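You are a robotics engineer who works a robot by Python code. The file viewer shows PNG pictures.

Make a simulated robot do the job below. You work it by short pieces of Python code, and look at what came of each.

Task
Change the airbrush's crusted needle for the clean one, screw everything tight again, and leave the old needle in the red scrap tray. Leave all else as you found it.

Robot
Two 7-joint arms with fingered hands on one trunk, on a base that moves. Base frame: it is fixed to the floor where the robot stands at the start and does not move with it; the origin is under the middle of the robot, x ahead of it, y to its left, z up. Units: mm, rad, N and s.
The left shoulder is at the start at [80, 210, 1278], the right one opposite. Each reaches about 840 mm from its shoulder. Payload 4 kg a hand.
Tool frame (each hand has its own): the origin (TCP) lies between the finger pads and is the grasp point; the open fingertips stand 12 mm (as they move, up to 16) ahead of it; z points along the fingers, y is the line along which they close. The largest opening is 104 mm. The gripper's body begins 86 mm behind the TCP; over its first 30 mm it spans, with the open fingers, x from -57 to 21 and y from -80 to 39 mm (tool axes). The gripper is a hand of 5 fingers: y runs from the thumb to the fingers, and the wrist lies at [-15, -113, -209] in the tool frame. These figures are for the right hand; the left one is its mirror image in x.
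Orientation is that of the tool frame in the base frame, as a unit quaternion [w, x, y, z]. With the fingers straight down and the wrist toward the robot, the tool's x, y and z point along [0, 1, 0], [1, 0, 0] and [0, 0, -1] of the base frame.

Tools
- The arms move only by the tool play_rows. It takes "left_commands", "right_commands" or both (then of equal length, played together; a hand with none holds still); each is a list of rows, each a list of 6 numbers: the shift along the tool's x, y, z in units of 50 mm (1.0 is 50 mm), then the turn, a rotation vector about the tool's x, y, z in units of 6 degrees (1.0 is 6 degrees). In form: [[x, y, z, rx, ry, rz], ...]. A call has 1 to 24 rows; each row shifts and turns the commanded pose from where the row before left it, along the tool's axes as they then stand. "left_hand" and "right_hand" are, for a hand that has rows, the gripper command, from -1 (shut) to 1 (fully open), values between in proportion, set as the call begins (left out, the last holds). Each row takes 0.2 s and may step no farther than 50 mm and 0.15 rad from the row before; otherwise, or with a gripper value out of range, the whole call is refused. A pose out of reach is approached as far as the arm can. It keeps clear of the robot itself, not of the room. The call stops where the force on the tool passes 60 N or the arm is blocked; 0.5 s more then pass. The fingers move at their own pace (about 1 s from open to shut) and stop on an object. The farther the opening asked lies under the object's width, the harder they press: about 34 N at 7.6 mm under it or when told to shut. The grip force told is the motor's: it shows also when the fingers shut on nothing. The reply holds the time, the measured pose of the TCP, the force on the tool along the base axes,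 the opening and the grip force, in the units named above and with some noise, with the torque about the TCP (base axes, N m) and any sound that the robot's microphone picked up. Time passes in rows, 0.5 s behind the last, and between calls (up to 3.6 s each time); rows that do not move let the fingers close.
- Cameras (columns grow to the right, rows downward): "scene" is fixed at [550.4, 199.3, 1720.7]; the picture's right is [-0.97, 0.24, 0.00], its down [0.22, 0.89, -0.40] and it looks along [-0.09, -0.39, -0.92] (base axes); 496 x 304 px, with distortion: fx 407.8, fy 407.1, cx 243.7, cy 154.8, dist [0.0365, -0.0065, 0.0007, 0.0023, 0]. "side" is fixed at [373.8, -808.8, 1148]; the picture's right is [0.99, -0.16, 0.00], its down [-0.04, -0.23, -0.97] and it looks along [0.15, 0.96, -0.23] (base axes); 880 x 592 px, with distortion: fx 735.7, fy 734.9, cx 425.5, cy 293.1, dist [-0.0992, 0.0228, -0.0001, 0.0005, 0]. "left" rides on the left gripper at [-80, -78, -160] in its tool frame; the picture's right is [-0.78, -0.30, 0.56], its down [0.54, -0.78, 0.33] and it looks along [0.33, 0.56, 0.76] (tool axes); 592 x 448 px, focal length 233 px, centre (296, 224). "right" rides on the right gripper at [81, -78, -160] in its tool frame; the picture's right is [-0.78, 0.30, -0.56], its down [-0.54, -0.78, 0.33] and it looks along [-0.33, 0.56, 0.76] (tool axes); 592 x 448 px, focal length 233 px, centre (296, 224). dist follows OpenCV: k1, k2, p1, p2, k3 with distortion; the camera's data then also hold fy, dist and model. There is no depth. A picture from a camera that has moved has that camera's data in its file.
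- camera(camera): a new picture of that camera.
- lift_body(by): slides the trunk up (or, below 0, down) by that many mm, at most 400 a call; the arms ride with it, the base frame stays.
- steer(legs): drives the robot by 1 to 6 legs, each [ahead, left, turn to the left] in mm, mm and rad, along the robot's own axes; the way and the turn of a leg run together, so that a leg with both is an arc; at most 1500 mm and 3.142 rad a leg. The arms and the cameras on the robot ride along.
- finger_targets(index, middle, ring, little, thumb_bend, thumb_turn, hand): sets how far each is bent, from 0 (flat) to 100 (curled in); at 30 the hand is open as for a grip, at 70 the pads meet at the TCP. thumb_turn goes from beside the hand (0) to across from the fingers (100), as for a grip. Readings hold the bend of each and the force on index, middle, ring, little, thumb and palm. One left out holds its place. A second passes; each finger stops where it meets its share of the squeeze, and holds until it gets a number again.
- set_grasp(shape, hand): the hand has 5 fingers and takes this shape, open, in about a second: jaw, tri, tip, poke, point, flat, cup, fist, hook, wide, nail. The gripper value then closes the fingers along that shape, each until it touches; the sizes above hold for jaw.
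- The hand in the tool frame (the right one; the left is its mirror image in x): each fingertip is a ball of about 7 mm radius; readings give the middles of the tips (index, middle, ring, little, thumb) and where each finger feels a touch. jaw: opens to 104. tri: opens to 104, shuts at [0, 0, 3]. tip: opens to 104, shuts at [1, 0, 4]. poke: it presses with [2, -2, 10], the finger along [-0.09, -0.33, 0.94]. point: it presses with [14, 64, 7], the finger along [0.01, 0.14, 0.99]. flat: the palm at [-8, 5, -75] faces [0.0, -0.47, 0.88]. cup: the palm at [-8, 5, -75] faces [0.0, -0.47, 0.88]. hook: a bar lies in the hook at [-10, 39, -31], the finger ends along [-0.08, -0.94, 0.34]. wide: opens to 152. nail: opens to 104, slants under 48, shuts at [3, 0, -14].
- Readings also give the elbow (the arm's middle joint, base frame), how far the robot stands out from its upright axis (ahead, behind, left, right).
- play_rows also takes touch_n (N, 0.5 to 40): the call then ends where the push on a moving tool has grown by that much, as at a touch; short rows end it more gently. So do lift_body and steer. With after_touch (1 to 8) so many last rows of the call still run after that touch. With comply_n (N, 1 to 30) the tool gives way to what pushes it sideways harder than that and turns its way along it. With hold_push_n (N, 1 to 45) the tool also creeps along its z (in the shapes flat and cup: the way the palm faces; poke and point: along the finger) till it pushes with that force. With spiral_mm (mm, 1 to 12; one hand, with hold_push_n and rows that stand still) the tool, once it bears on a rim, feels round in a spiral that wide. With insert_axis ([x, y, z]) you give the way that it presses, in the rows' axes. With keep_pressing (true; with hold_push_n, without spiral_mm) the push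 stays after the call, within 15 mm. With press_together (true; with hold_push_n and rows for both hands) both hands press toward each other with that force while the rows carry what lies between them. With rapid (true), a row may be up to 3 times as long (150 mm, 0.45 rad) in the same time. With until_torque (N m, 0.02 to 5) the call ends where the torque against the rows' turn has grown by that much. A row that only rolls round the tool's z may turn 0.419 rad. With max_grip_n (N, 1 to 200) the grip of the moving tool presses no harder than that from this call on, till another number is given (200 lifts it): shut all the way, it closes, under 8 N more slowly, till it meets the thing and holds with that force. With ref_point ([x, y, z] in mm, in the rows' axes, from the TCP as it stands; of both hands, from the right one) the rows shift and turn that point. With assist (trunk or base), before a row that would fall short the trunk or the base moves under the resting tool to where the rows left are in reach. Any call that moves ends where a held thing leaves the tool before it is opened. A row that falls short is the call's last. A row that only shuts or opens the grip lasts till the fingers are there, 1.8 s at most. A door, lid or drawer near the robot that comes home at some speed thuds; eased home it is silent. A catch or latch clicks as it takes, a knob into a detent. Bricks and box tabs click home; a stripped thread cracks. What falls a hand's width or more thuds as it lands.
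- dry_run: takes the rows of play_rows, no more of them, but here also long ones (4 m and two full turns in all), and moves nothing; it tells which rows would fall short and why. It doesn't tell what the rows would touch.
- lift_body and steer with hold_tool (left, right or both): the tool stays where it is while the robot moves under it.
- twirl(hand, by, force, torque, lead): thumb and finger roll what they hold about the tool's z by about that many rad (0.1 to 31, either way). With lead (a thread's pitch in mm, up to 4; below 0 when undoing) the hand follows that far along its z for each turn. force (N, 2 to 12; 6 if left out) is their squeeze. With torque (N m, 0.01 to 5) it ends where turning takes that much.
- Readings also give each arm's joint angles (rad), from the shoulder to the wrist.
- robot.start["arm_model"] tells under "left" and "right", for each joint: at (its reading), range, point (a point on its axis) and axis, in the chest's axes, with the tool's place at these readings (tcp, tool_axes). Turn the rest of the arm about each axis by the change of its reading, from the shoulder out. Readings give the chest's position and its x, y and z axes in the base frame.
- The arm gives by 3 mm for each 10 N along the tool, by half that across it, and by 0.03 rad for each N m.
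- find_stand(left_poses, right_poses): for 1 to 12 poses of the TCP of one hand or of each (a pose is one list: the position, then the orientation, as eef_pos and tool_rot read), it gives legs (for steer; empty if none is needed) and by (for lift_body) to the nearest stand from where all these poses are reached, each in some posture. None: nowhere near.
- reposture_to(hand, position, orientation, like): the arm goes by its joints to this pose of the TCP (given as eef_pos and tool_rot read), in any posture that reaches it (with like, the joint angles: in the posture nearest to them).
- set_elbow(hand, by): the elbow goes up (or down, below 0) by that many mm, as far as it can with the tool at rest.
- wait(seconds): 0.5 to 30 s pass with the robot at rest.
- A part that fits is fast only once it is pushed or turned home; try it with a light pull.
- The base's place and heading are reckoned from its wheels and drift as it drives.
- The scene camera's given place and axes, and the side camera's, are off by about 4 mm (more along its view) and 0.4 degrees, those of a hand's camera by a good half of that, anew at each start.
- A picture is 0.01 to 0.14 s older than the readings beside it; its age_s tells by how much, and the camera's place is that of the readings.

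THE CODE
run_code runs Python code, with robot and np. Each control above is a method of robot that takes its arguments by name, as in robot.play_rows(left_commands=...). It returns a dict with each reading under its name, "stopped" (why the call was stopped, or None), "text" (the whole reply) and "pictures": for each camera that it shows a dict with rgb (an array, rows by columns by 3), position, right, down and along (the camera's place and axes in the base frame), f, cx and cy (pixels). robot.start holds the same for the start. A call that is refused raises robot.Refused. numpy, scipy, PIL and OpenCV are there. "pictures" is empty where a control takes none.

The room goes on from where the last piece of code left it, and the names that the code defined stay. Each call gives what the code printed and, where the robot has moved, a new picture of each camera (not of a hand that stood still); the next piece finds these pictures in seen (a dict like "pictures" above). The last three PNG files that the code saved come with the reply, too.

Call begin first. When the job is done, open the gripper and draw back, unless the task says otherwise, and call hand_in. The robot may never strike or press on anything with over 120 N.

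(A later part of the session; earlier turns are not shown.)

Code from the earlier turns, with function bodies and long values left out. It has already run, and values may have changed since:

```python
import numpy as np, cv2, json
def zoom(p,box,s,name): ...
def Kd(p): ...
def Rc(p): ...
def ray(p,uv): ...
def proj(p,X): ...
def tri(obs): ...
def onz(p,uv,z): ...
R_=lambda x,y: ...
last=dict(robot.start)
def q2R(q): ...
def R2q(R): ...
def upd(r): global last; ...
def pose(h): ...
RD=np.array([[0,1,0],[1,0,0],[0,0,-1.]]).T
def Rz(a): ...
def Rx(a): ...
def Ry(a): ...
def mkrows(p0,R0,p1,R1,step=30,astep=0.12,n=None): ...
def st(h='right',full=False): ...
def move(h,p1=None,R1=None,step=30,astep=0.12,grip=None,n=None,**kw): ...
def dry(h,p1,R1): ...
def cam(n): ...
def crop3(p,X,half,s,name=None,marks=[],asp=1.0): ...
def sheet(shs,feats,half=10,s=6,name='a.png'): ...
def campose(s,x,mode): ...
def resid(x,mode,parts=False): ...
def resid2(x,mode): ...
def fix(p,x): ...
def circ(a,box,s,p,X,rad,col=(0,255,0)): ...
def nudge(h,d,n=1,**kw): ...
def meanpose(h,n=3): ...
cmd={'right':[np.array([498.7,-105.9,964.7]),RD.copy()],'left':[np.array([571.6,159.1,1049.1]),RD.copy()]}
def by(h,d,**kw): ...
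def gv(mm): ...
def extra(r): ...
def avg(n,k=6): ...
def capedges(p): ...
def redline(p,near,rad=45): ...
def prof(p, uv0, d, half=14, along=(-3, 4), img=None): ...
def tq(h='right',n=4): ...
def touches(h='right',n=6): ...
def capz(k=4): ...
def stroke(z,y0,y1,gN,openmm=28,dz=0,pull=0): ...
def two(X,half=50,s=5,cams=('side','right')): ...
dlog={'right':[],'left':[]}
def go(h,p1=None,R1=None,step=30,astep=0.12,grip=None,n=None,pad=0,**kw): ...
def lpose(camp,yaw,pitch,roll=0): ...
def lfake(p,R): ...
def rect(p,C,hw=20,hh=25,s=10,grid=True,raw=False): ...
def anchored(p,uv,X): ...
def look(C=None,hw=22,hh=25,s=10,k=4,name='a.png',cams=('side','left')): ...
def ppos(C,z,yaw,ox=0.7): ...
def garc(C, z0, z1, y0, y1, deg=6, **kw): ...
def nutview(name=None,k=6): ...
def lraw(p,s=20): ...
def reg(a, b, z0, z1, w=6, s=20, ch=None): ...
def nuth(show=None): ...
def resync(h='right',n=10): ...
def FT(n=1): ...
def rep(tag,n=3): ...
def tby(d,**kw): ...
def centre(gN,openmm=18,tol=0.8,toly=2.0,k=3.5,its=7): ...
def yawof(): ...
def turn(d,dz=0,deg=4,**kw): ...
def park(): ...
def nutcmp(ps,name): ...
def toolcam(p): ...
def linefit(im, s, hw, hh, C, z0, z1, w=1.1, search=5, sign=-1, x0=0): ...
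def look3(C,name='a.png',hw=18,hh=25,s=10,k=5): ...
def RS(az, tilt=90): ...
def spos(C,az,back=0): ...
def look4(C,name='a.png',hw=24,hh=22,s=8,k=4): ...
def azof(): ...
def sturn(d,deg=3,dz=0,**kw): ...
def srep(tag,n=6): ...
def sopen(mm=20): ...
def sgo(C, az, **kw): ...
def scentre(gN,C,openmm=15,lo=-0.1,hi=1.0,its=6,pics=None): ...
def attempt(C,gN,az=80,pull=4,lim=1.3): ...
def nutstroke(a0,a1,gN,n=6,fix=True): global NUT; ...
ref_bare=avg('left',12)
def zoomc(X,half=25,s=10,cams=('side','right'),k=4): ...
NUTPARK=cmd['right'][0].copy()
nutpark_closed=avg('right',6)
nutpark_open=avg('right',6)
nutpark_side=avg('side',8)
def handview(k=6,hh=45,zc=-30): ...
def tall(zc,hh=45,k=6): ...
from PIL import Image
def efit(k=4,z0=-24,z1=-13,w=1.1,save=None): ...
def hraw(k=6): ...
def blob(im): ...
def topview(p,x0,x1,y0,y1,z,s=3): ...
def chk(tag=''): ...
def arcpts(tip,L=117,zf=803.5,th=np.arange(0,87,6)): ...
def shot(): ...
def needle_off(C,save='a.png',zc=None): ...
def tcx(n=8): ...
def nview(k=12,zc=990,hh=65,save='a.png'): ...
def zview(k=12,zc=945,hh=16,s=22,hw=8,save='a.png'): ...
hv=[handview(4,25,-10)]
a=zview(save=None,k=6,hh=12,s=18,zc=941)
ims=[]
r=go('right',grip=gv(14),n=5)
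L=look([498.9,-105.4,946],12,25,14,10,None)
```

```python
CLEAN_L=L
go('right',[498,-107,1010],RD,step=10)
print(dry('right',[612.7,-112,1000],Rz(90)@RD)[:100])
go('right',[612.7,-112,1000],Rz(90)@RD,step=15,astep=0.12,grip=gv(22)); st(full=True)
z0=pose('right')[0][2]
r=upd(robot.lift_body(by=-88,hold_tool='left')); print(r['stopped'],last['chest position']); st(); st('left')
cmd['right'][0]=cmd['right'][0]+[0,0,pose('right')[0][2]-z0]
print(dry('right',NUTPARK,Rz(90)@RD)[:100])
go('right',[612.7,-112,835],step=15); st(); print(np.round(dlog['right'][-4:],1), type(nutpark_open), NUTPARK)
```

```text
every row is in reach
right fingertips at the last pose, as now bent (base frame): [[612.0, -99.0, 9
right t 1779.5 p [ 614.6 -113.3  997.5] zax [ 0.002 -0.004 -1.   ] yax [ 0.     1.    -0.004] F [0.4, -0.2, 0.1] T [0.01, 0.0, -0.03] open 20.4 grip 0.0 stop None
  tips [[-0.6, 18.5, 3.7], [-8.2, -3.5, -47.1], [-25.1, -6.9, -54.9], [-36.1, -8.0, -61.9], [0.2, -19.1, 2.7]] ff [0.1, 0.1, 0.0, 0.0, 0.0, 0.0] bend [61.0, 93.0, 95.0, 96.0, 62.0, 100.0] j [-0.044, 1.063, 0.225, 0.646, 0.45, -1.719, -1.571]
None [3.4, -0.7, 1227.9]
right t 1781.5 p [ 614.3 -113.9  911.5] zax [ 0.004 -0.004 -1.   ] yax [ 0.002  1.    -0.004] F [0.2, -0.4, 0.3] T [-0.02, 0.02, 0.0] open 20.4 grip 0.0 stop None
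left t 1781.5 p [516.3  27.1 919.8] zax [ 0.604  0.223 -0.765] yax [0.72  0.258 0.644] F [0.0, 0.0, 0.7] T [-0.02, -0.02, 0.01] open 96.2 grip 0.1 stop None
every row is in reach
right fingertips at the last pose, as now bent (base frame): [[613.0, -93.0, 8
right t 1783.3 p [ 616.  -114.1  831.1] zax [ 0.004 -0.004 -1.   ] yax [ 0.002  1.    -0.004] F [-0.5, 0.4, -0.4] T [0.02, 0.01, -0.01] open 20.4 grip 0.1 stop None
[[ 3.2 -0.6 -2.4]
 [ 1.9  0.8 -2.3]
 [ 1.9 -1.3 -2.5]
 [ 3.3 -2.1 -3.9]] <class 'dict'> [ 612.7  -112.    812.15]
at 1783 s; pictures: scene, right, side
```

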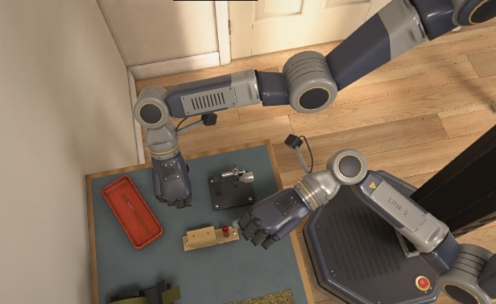

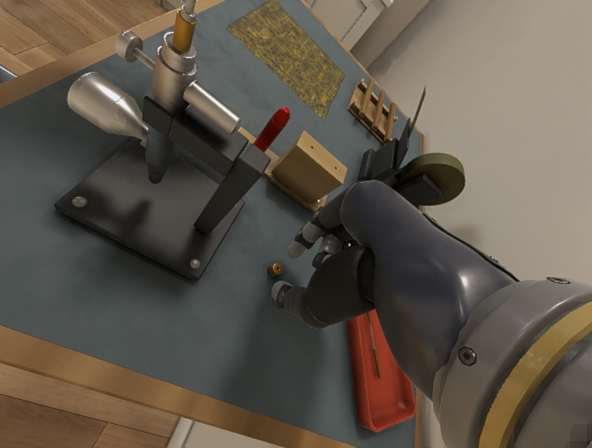

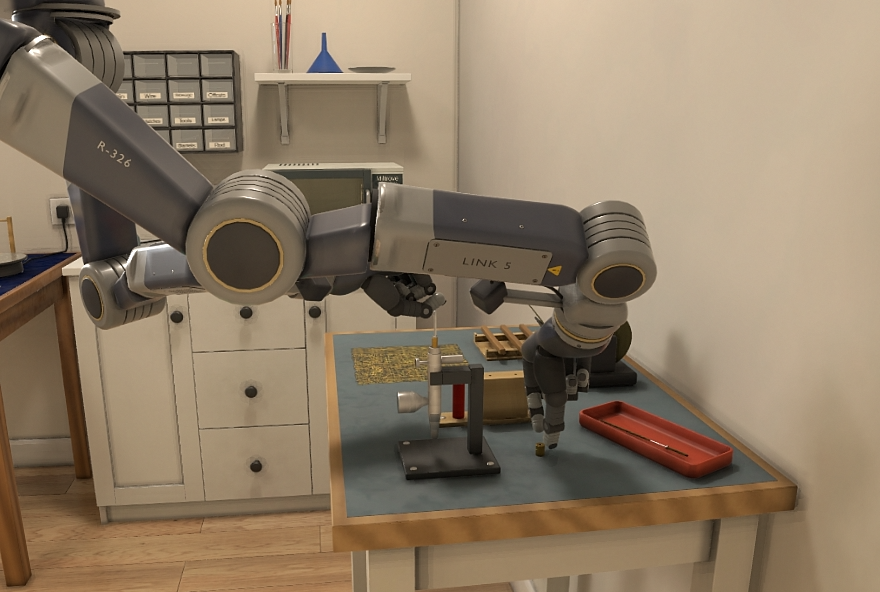

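```python
resync(n=3)
go('right',[612.7,-112,815.5],step=4); st()
def nutcmp(save='a.png'):
    v=avg('right',6); s=avg('side',6)
    def rr(p): 
        p=dict(p); p.setdefault('f32',p['rgb'].astype(np.float32)); return rect(toolcam(p),[0,0,-5],22,20,9)
    def ss(p): return np.array(Image.fromarray(p['rgb']).crop((520,425,564,465)).resize((396,360),Image.BICUBIC))
    Image.fromarray(np.vstack([np.hstack([rr(nutpark_open),rr(nutpark_closed),ss(nutpark_side)]),np.hstack([rr(v),rr(v),ss(s)])])).save(save)
print(nutpark_open.keys(), nutpark_open['position'], nutpark_closed['position'], avg('right',1)['position'])
nutcmp()
```

```text
resync [ 2.37 -0.87 -2.9 ]
right t 1785.3 p [ 612.4 -112.2  814. ] zax [ 0.004 -0.004 -1.   ] yax [ 0.002  1.    -0.004] F [0.4, 0.2, -0.8] T [-0.01, 0.0, 0.04] open 20.4 grip 0.1 stop None
dict_keys(['position', 'right', 'down', 'along', 'f', 'cx', 'cy', 'age_s', 'rgb', 'f32']) [ 532.5 -188.4  971.9] [ 532.5 -188.3  971.6] [ 532.  -187.6  973.9]
at 1785 s; pictures: scene, right, side, a.png
```

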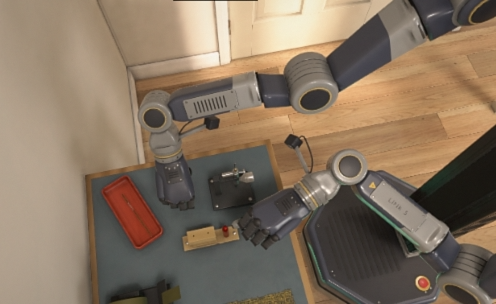

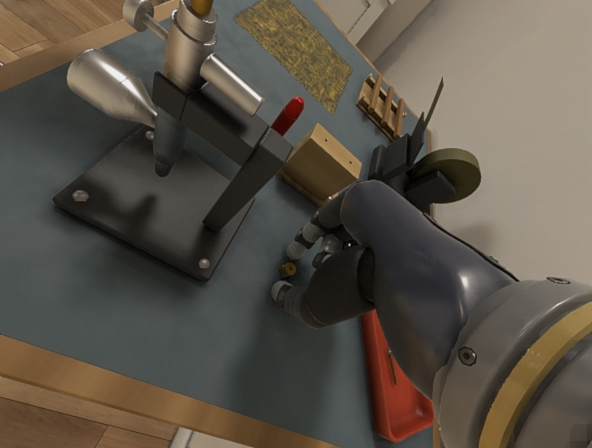

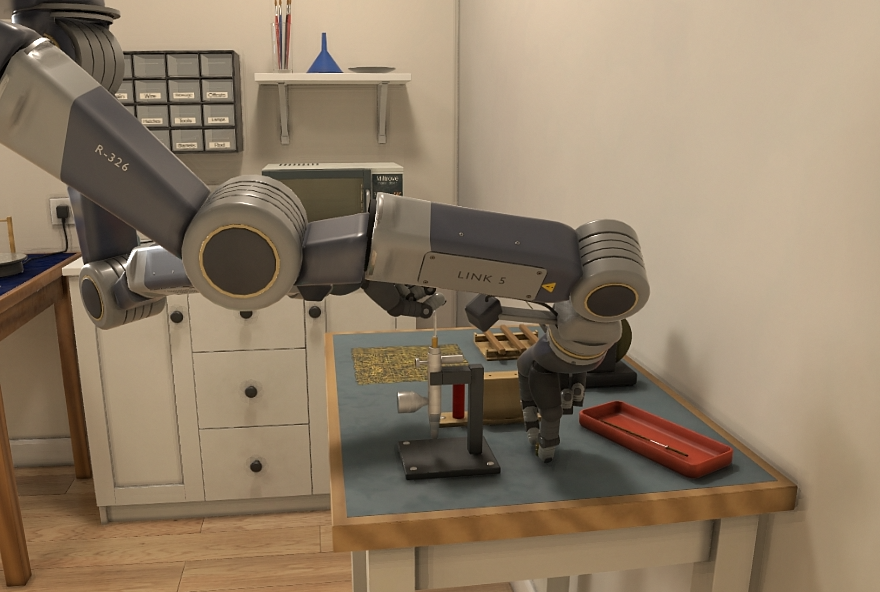

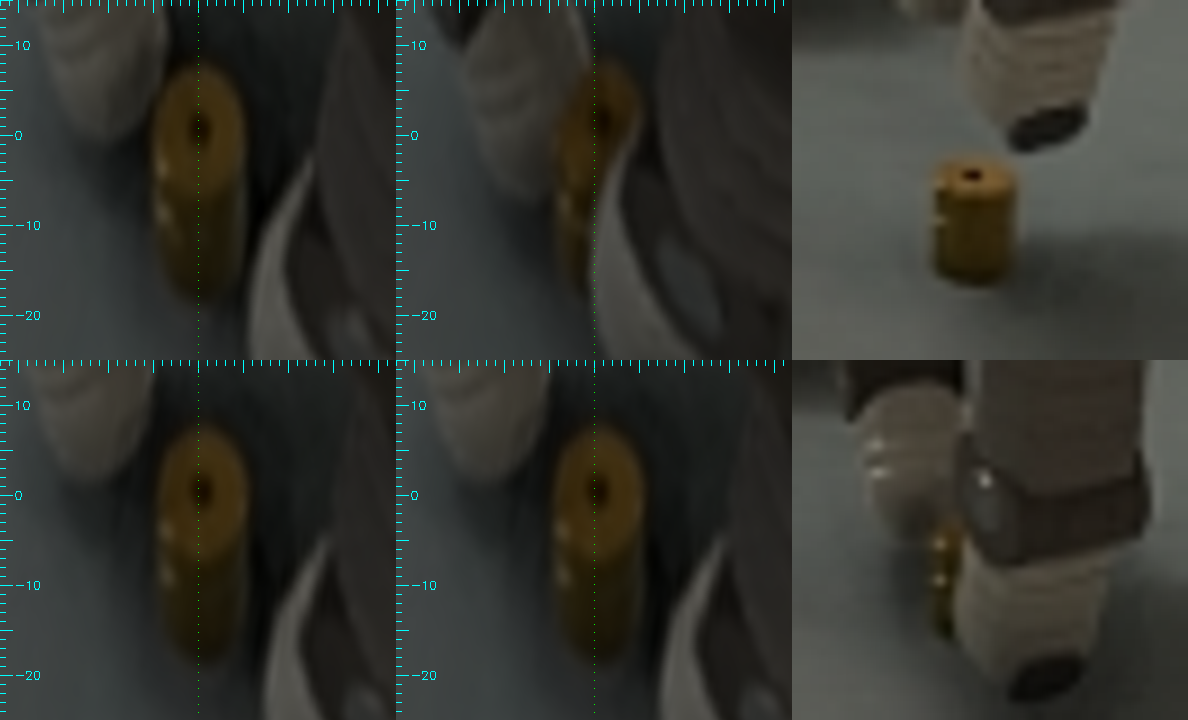

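```python
tby([-0.9,0.4,1.0]); st(); nutcmp('a.png')
r=go('right',grip=-1,n=10,max_grip_n=4); st(full=True); print(touches(n=3))
nutcmp('b.png')
```

```text
right t 1786.0 p [ 614.1 -111.8  813.3] zax [ 0.004 -0.004 -1.   ] yax [ 0.002  1.    -0.004] F [-0.7, 0.6, 0.8] T [0.02, 0.04, -0.02] open 20.4 grip 0.1 stop None
right t 1788.7 p [ 613.8 -111.7  813.2] zax [ 0.004 -0.004 -1.   ] yax [ 0.002  1.    -0.004] F [0.5, -0.6, 0.4] T [-0.02, -0.02, 0.02] open 2.3 grip 4.2 stop None
  tips [[0.8, 9.4, 4.4], [-6.8, -2.5, -55.3], [-24.7, -6.8, -62.9], [-36.5, -5.6, -68.2], [-0.4, -9.4, 2.9]] ff [4.7, 0.0, 0.0, 0.0, 4.7, 0.0] bend [66.0, 98.0, 100.0, 100.0, 69.0, 100.0] j [-0.024, 1.028, 0.253, 0.382, 0.426, -1.47, -1.73]
([[1.0, 5.0, 4.1], [-0.2, -5.1, 3.7]], 'Ttool', array([ 0.003, -0.017,  0.003]), 'Ftool', array([ 0.1,  0.2, -0.3]), 'open', 2.3, 3.8)
at 1790 s; pictures: scene, right, side, a.png, b.png
```

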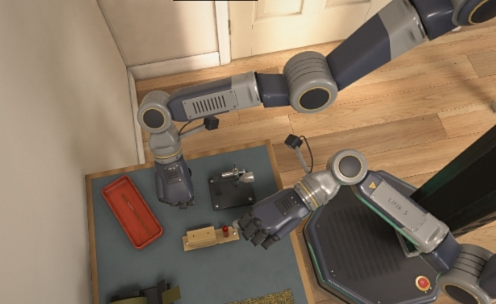

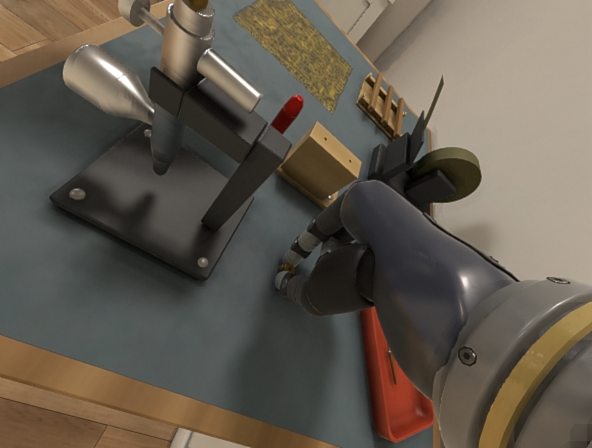

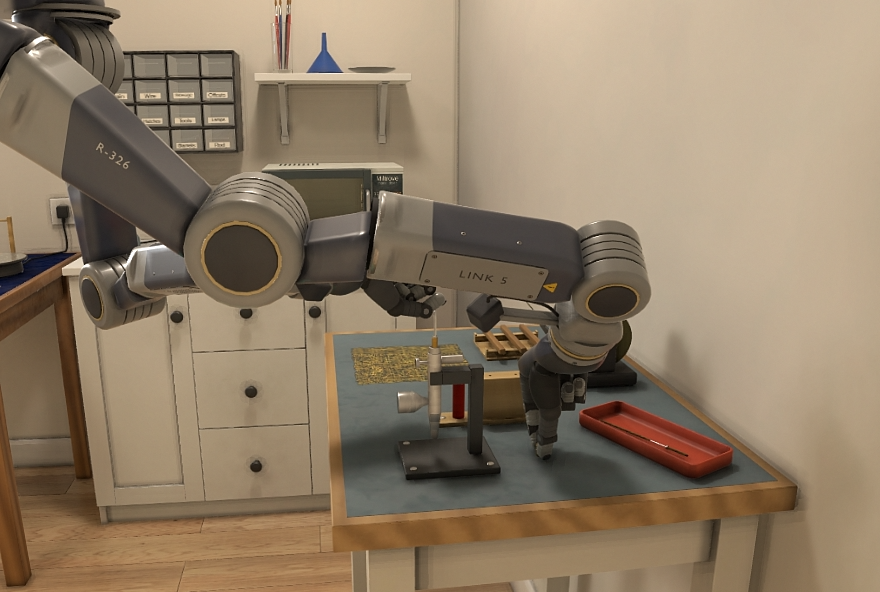

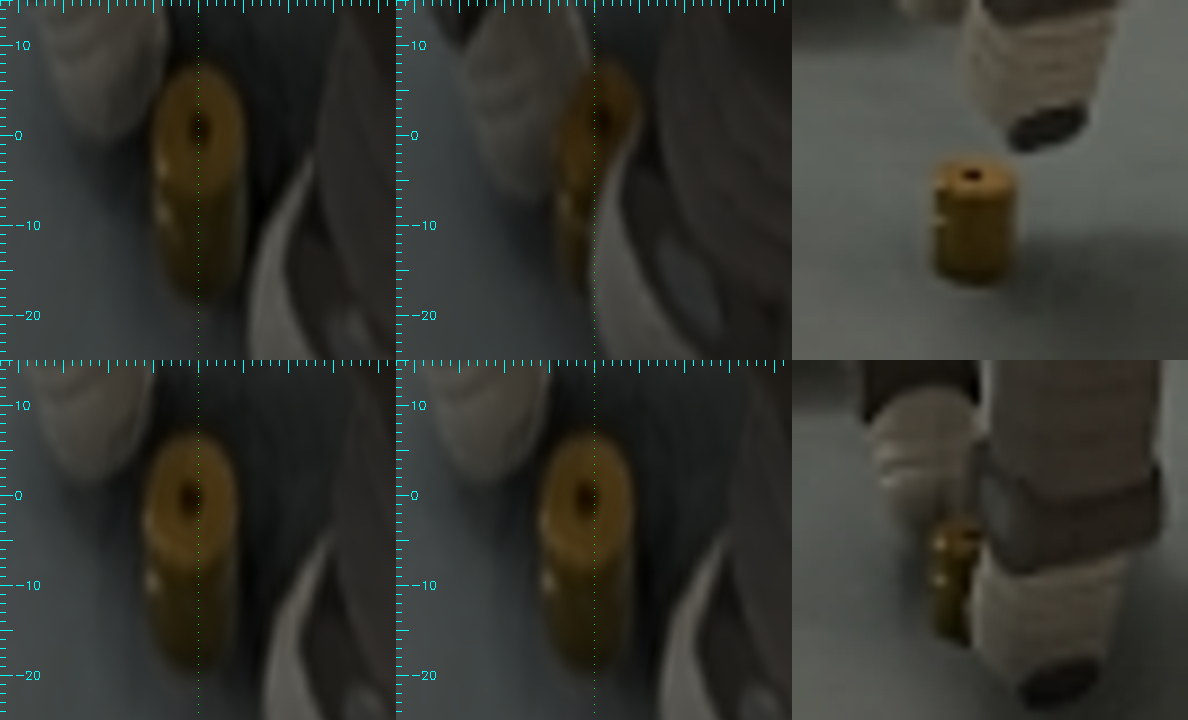

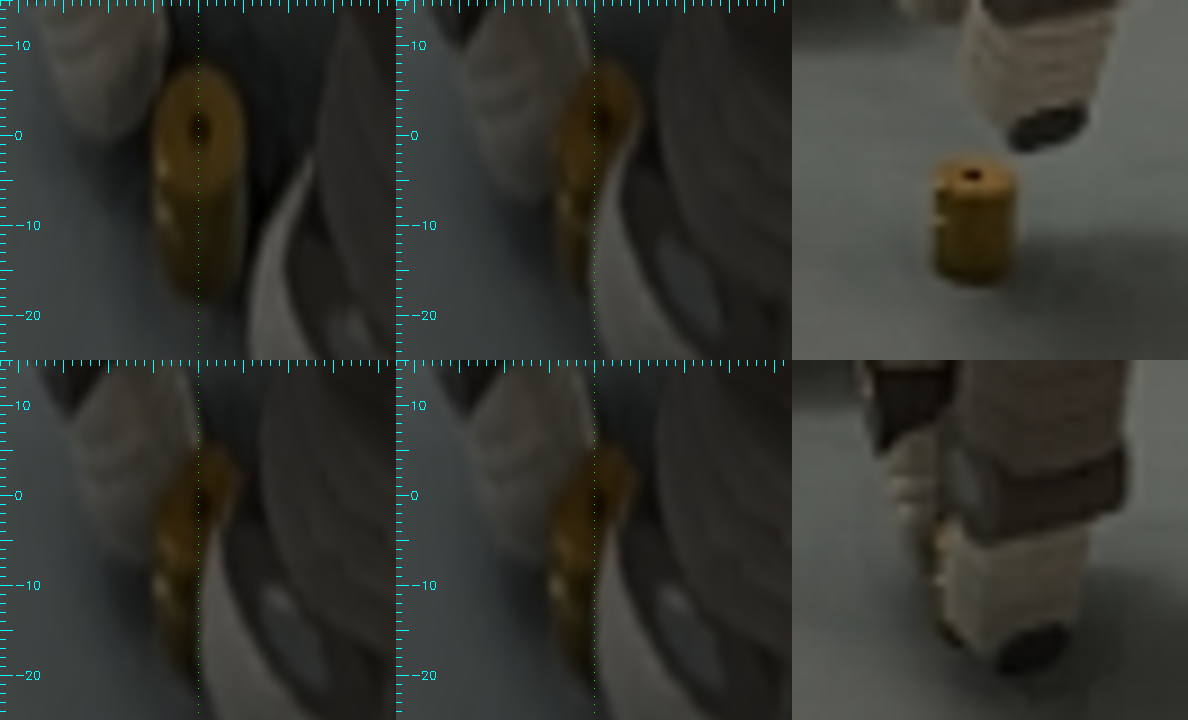

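```python
by('right',[0,0,12],step=3); print(touches(n=2)); nutcmp('b.png')
go('right',[612.7,-112,905],step=12); print(touches(n=1))
z0=pose('right')[0][2]
r=upd(robot.lift_body(by=88,hold_tool='left')); print(r['stopped'],last['chest position']); st(); st('left')
cmd['right'][0]=cmd['right'][0]+[0,0,pose('right')[0][2]-z0]
go('right',[499.2,-106.5,992],step=10); st(); print(touches(n=2)); print(np.round(dlog['right'][-4:],1))
L=look3([498.9,-105.4,972],hw=18,hh=22,s=14)
```

```text
([[1.2, 5.0, 3.6], [-0.4, -4.2, 3.4]], 'Ttool', array([ 0.015, -0.01 ,  0.005]), 'Ftool', array([0.1, 0.1, 0.2]), 'open', 2.3, 4.0)
([[0.9, 4.9, 4.0], [-0.2, -4.7, 3.6]], 'Ttool', array([-0.01,  0.01,  0.03]), 'Ftool', array([0.3, 0.3, 0.1]), 'open', 2.3, 4.4)
None [2.2, -0.8, 1314.5]
right t 1796.6 p [ 611.7 -111.5  990. ] zax [ 0.004 -0.004 -1.   ] yax [ 0.002  1.    -0.004] F [0.0, 0.0, 0.3] T [0.03, -0.01, 0.02] open 2.3 grip 4.0 stop None
left t 1796.6 p [516.2  26.9 919.1] zax [ 0.603  0.224 -0.766] yax [0.721 0.258 0.643] F [0.3, -0.3, 0.6] T [0.01, -0.01, 0.01] open 96.2 grip 0.0 stop None
right t 1799.4 p [ 497.7 -105.4  993. ] zax [ 0.004 -0.002 -1.   ] yax [ 0.002  1.    -0.002] F [-0.1, -0.7, -0.3] T [-0.01, 0.03, 0.01] open 2.3 grip 4.3 stop None
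([[1.2, 4.7, 3.9], [0.2, -4.2, 4.1]], 'Ttool', array([ 0.005,  0.02 , -0.04 ]), 'Ftool', array([0. , 0. , 0.1]), 'open', 2.3, 3.8)
[[ 0.2 -0.1 -1.3]
 [-0.6 -0.3 -1.5]
 [-2.   0.5 -1. ]
 [-1.5  1.1  1. ]]
at 1800 s; pictures: scene, right, side, b.png, a.png
```

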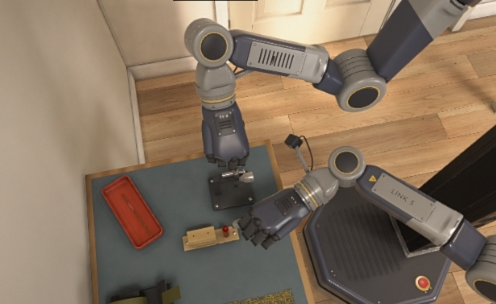

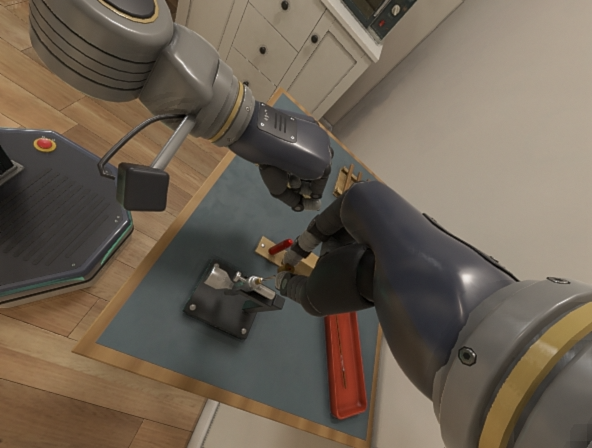

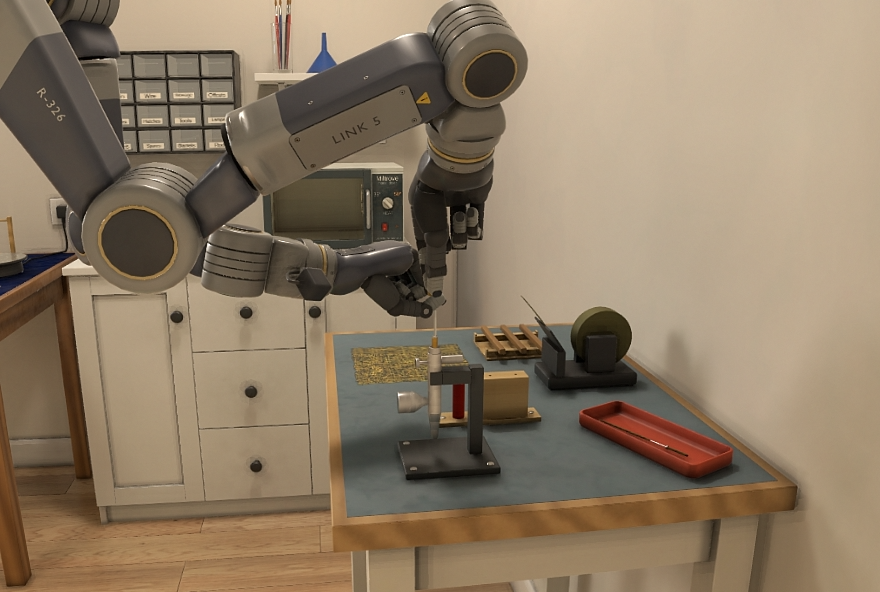

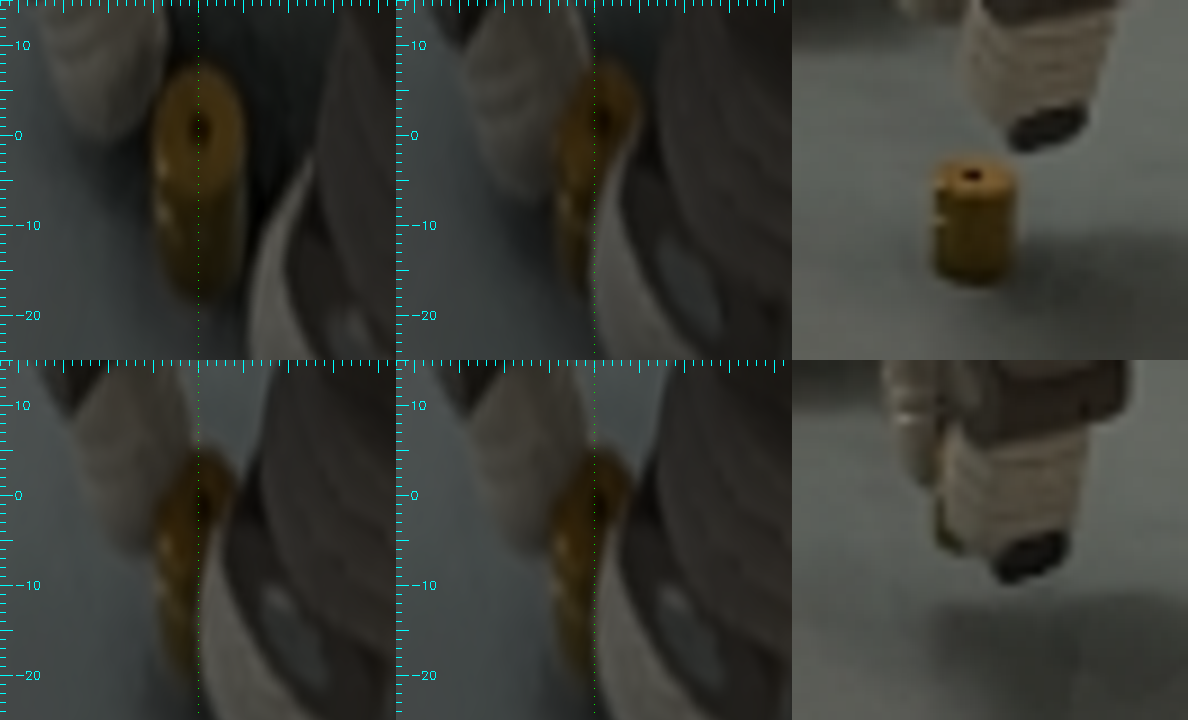

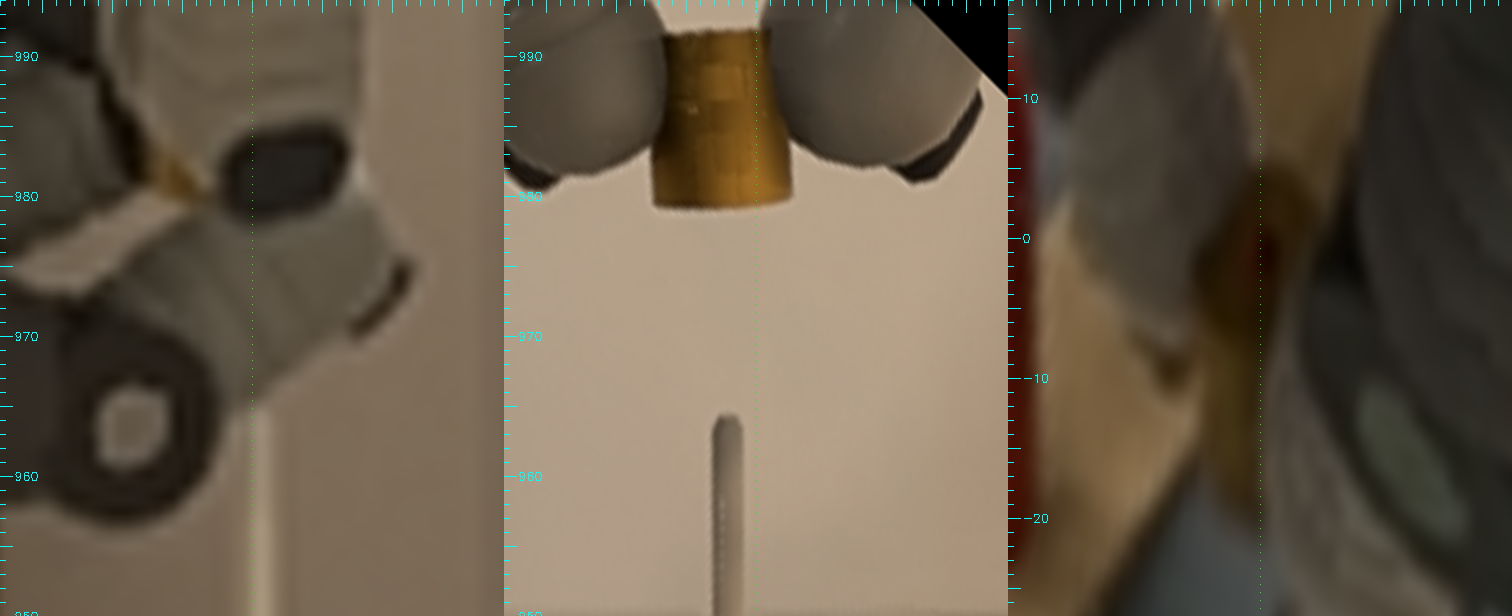

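```python
by('right',[2.6,-0.4,-12],step=3); st()
L=look3([498.9,-105.4,964],hw=14,hh=18,s=18,k=8)
```

```text
right t 1801.7 p [ 500.8 -107.1  981.1] zax [ 0.004 -0.004 -1.   ] yax [ 0.002  1.    -0.004] F [0.1, 0.1, 0.6] T [0.01, 0.0, 0.01] open 2.3 grip 4.3 stop None
at 1802 s; pictures: scene, right, side, a.png
```

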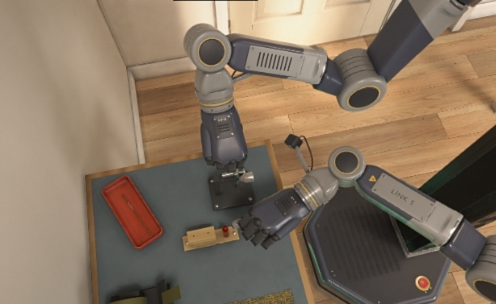

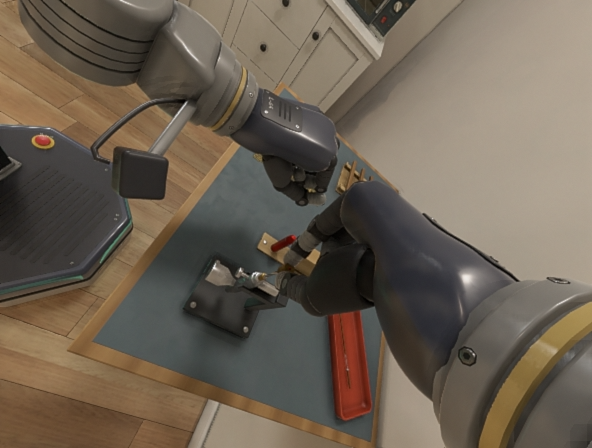

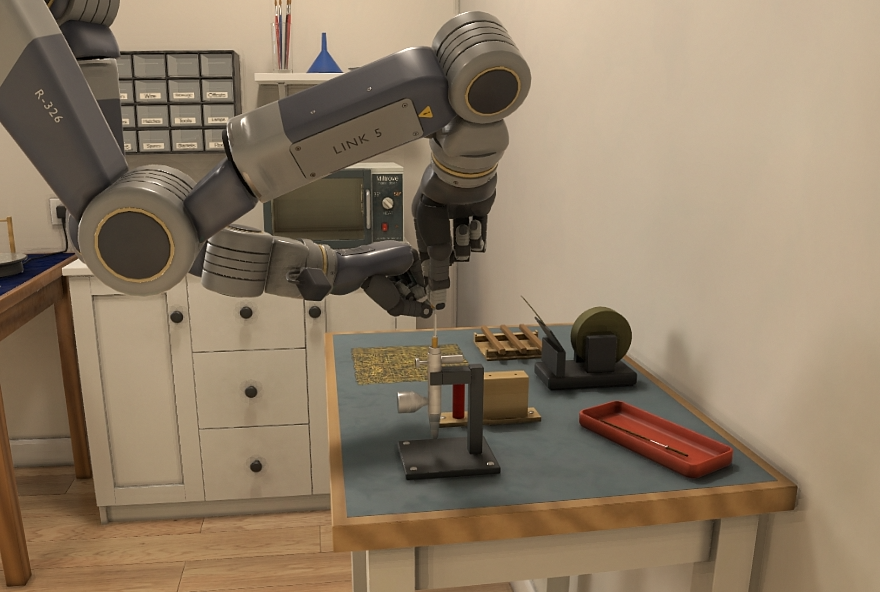

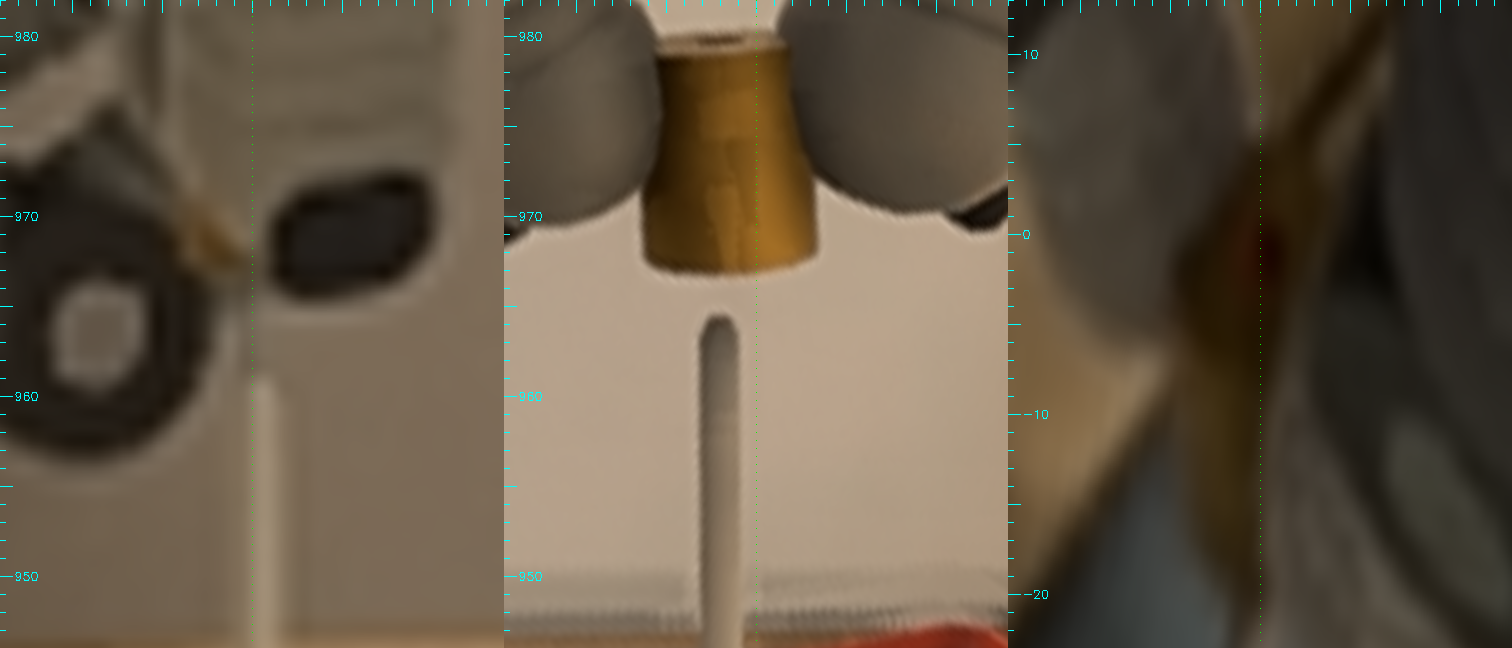

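```python
go('right',None,Rx(3)@cmd['right'][1],astep=0.015)
a=look3([498.9,-105.4,964],None,hw=14,hh=18,s=14,k=6)['im']
r=by('right',[0,0,-8],step=1.5,touch_n=1.5); print(FT(2)[0].round(2))
b=look3([498.9,-105.4,964],None,hw=14,hh=18,s=14,k=6)['im']
Image.fromarray(np.vstack([a,b])).save('a.png'); st()
```

```text
[-0.18  0.18 -0.22]
right t 1805.3 p [ 500.6 -106.3  971.9] zax [ 0.004  0.048 -0.999] yax [0.004 0.999 0.048] F [0.4, 0.5, -0.5] T [0.01, -0.06, -0.01] open 2.3 grip 3.8 stop None
at 1805 s; pictures: scene, right, side, a.png
```

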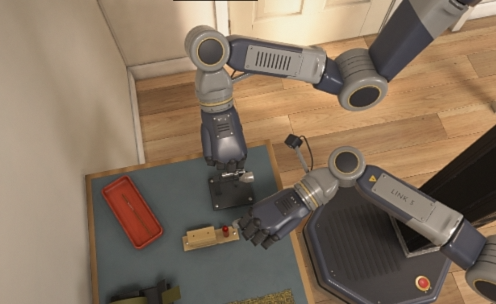

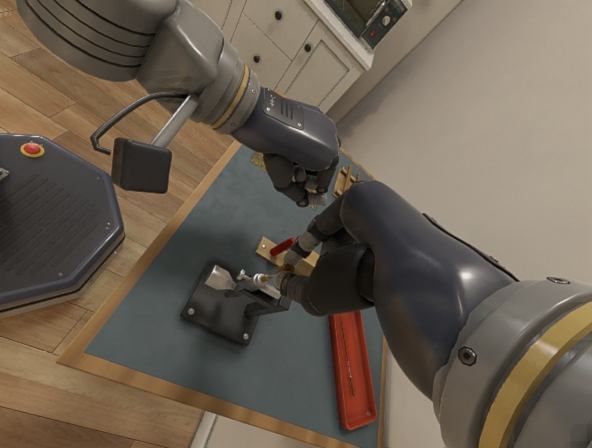

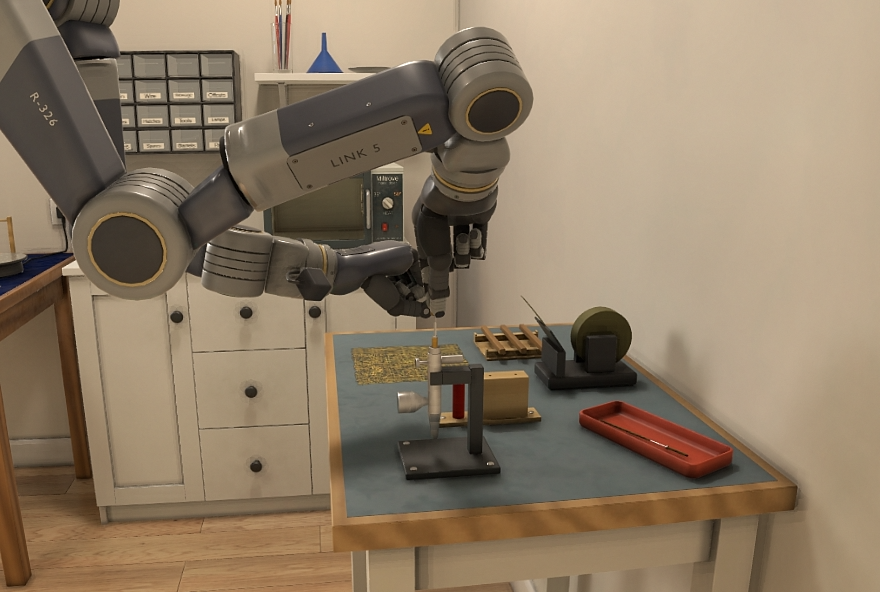

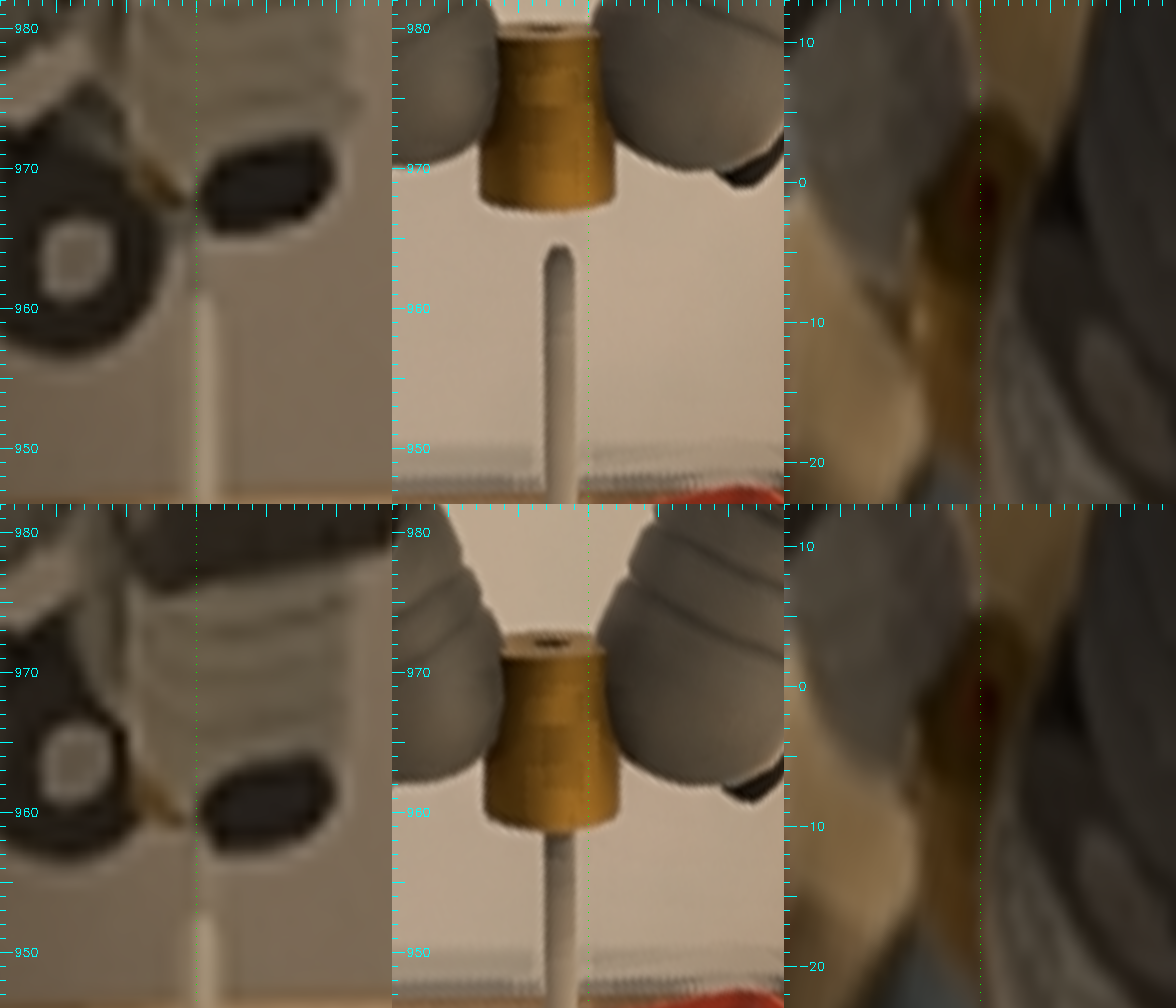

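```python
r=by('right',[0,-0.6,-2],step=1,touch_n=1.5)
a=look3([498.9,-105.4,958],None,hw=14,hh=18,s=14,k=6)['im']
r=by('right',[0,0,-9],step=1,touch_n=1.2); print(FT(2)[0].round(2))
b=look3([498.9,-105.4,958],None,hw=14,hh=18,s=14,k=6)['im']
Image.fromarray(np.vstack([a,b])).save('a.png'); st(); print(cmd['right'][0])
```

```text
[ 0.09 -0.09  0.31]
right t 1809.8 p [ 499.1 -107.9  962.5] zax [ 0.004  0.048 -0.999] yax [0.004 0.999 0.048] F [0.5, 0.1, -0.6] T [-0.01, 0.02, 0.01] open 2.3 grip 4.2 stop None
[ 501.8 -107.5  961. ]
at 1810 s; pictures: scene, right, side, a.png
```

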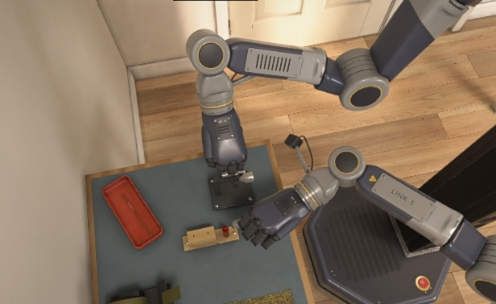

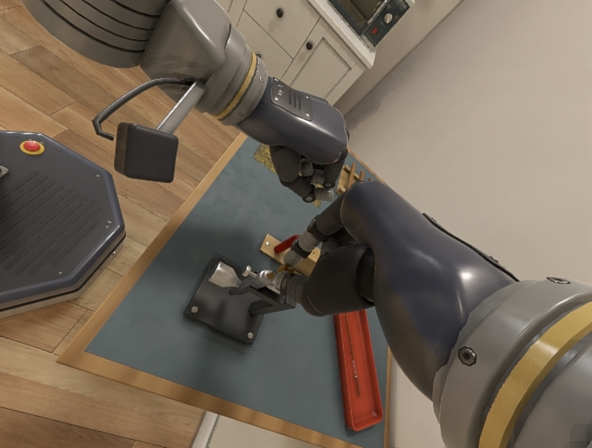

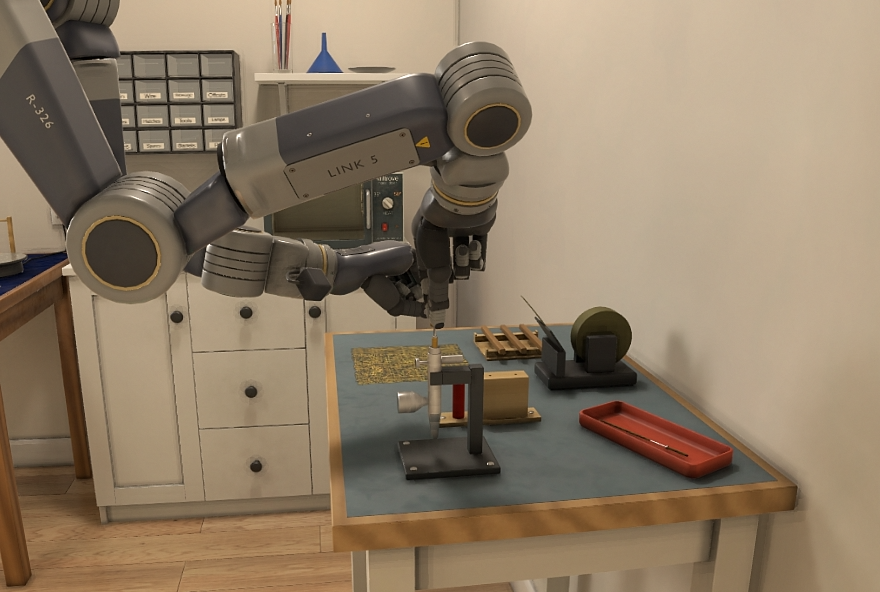

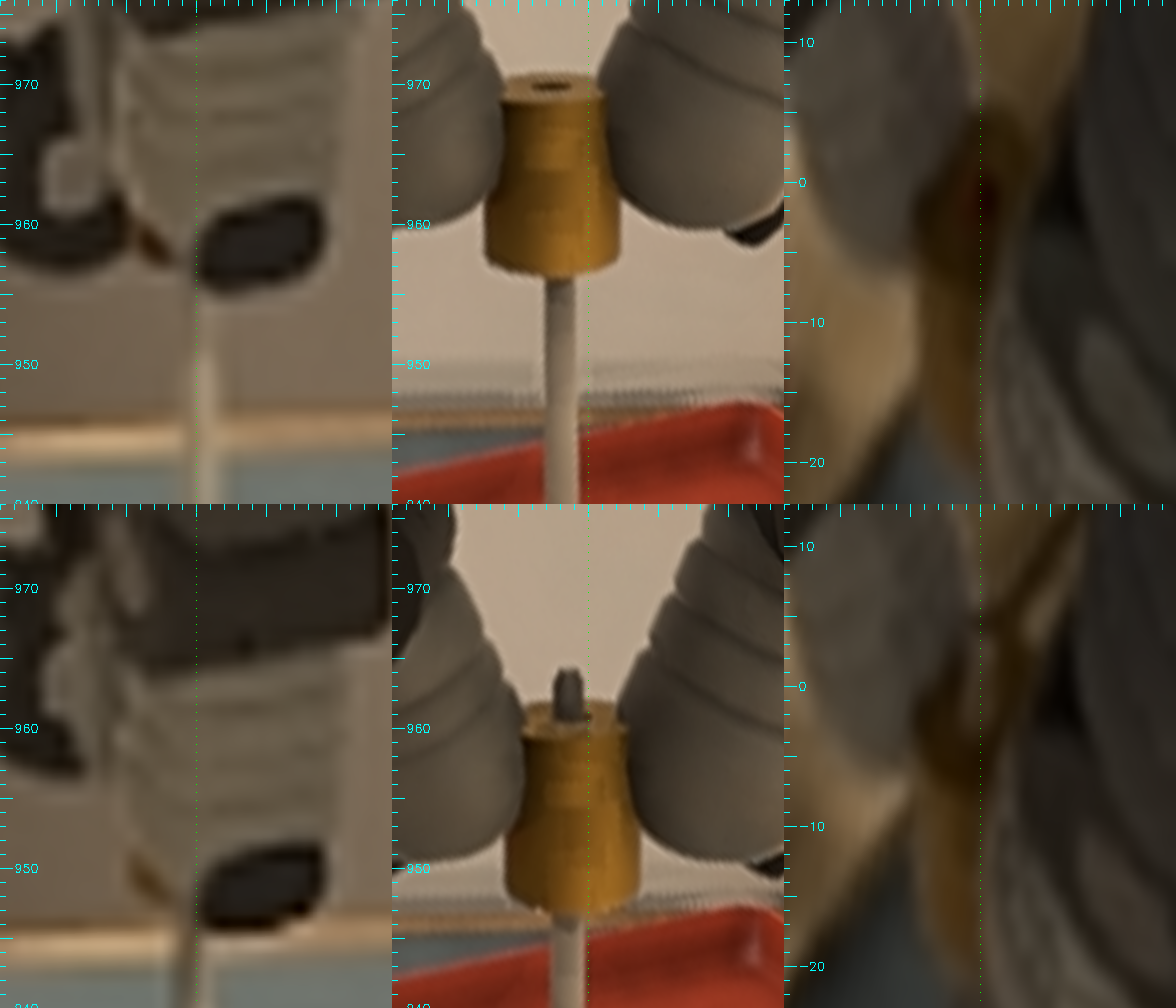

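```python
r=by('right',[0.2,0.7,-9],step=1.2,touch_n=1.2); print(FT(2)[0].round(2))
a=look3([498.9,-105.4,946],'a.png',hw=14,hh=20,s=16,k=6)['im']; st(); print(cmd['right'][0])
```

```text
[ 0.54 -0.36  0.05]
right t 1812.7 p [ 500.7 -107.1  952. ] zax [ 0.004  0.048 -0.999] yax [0.004 0.999 0.048] F [0.2, -0.3, 0.2] T [0.04, 0.01, 0.02] open 2.8 grip 4.3 stop None
[ 502.  -106.8  952. ]
at 1813 s; pictures: scene, right, side, a.png
```

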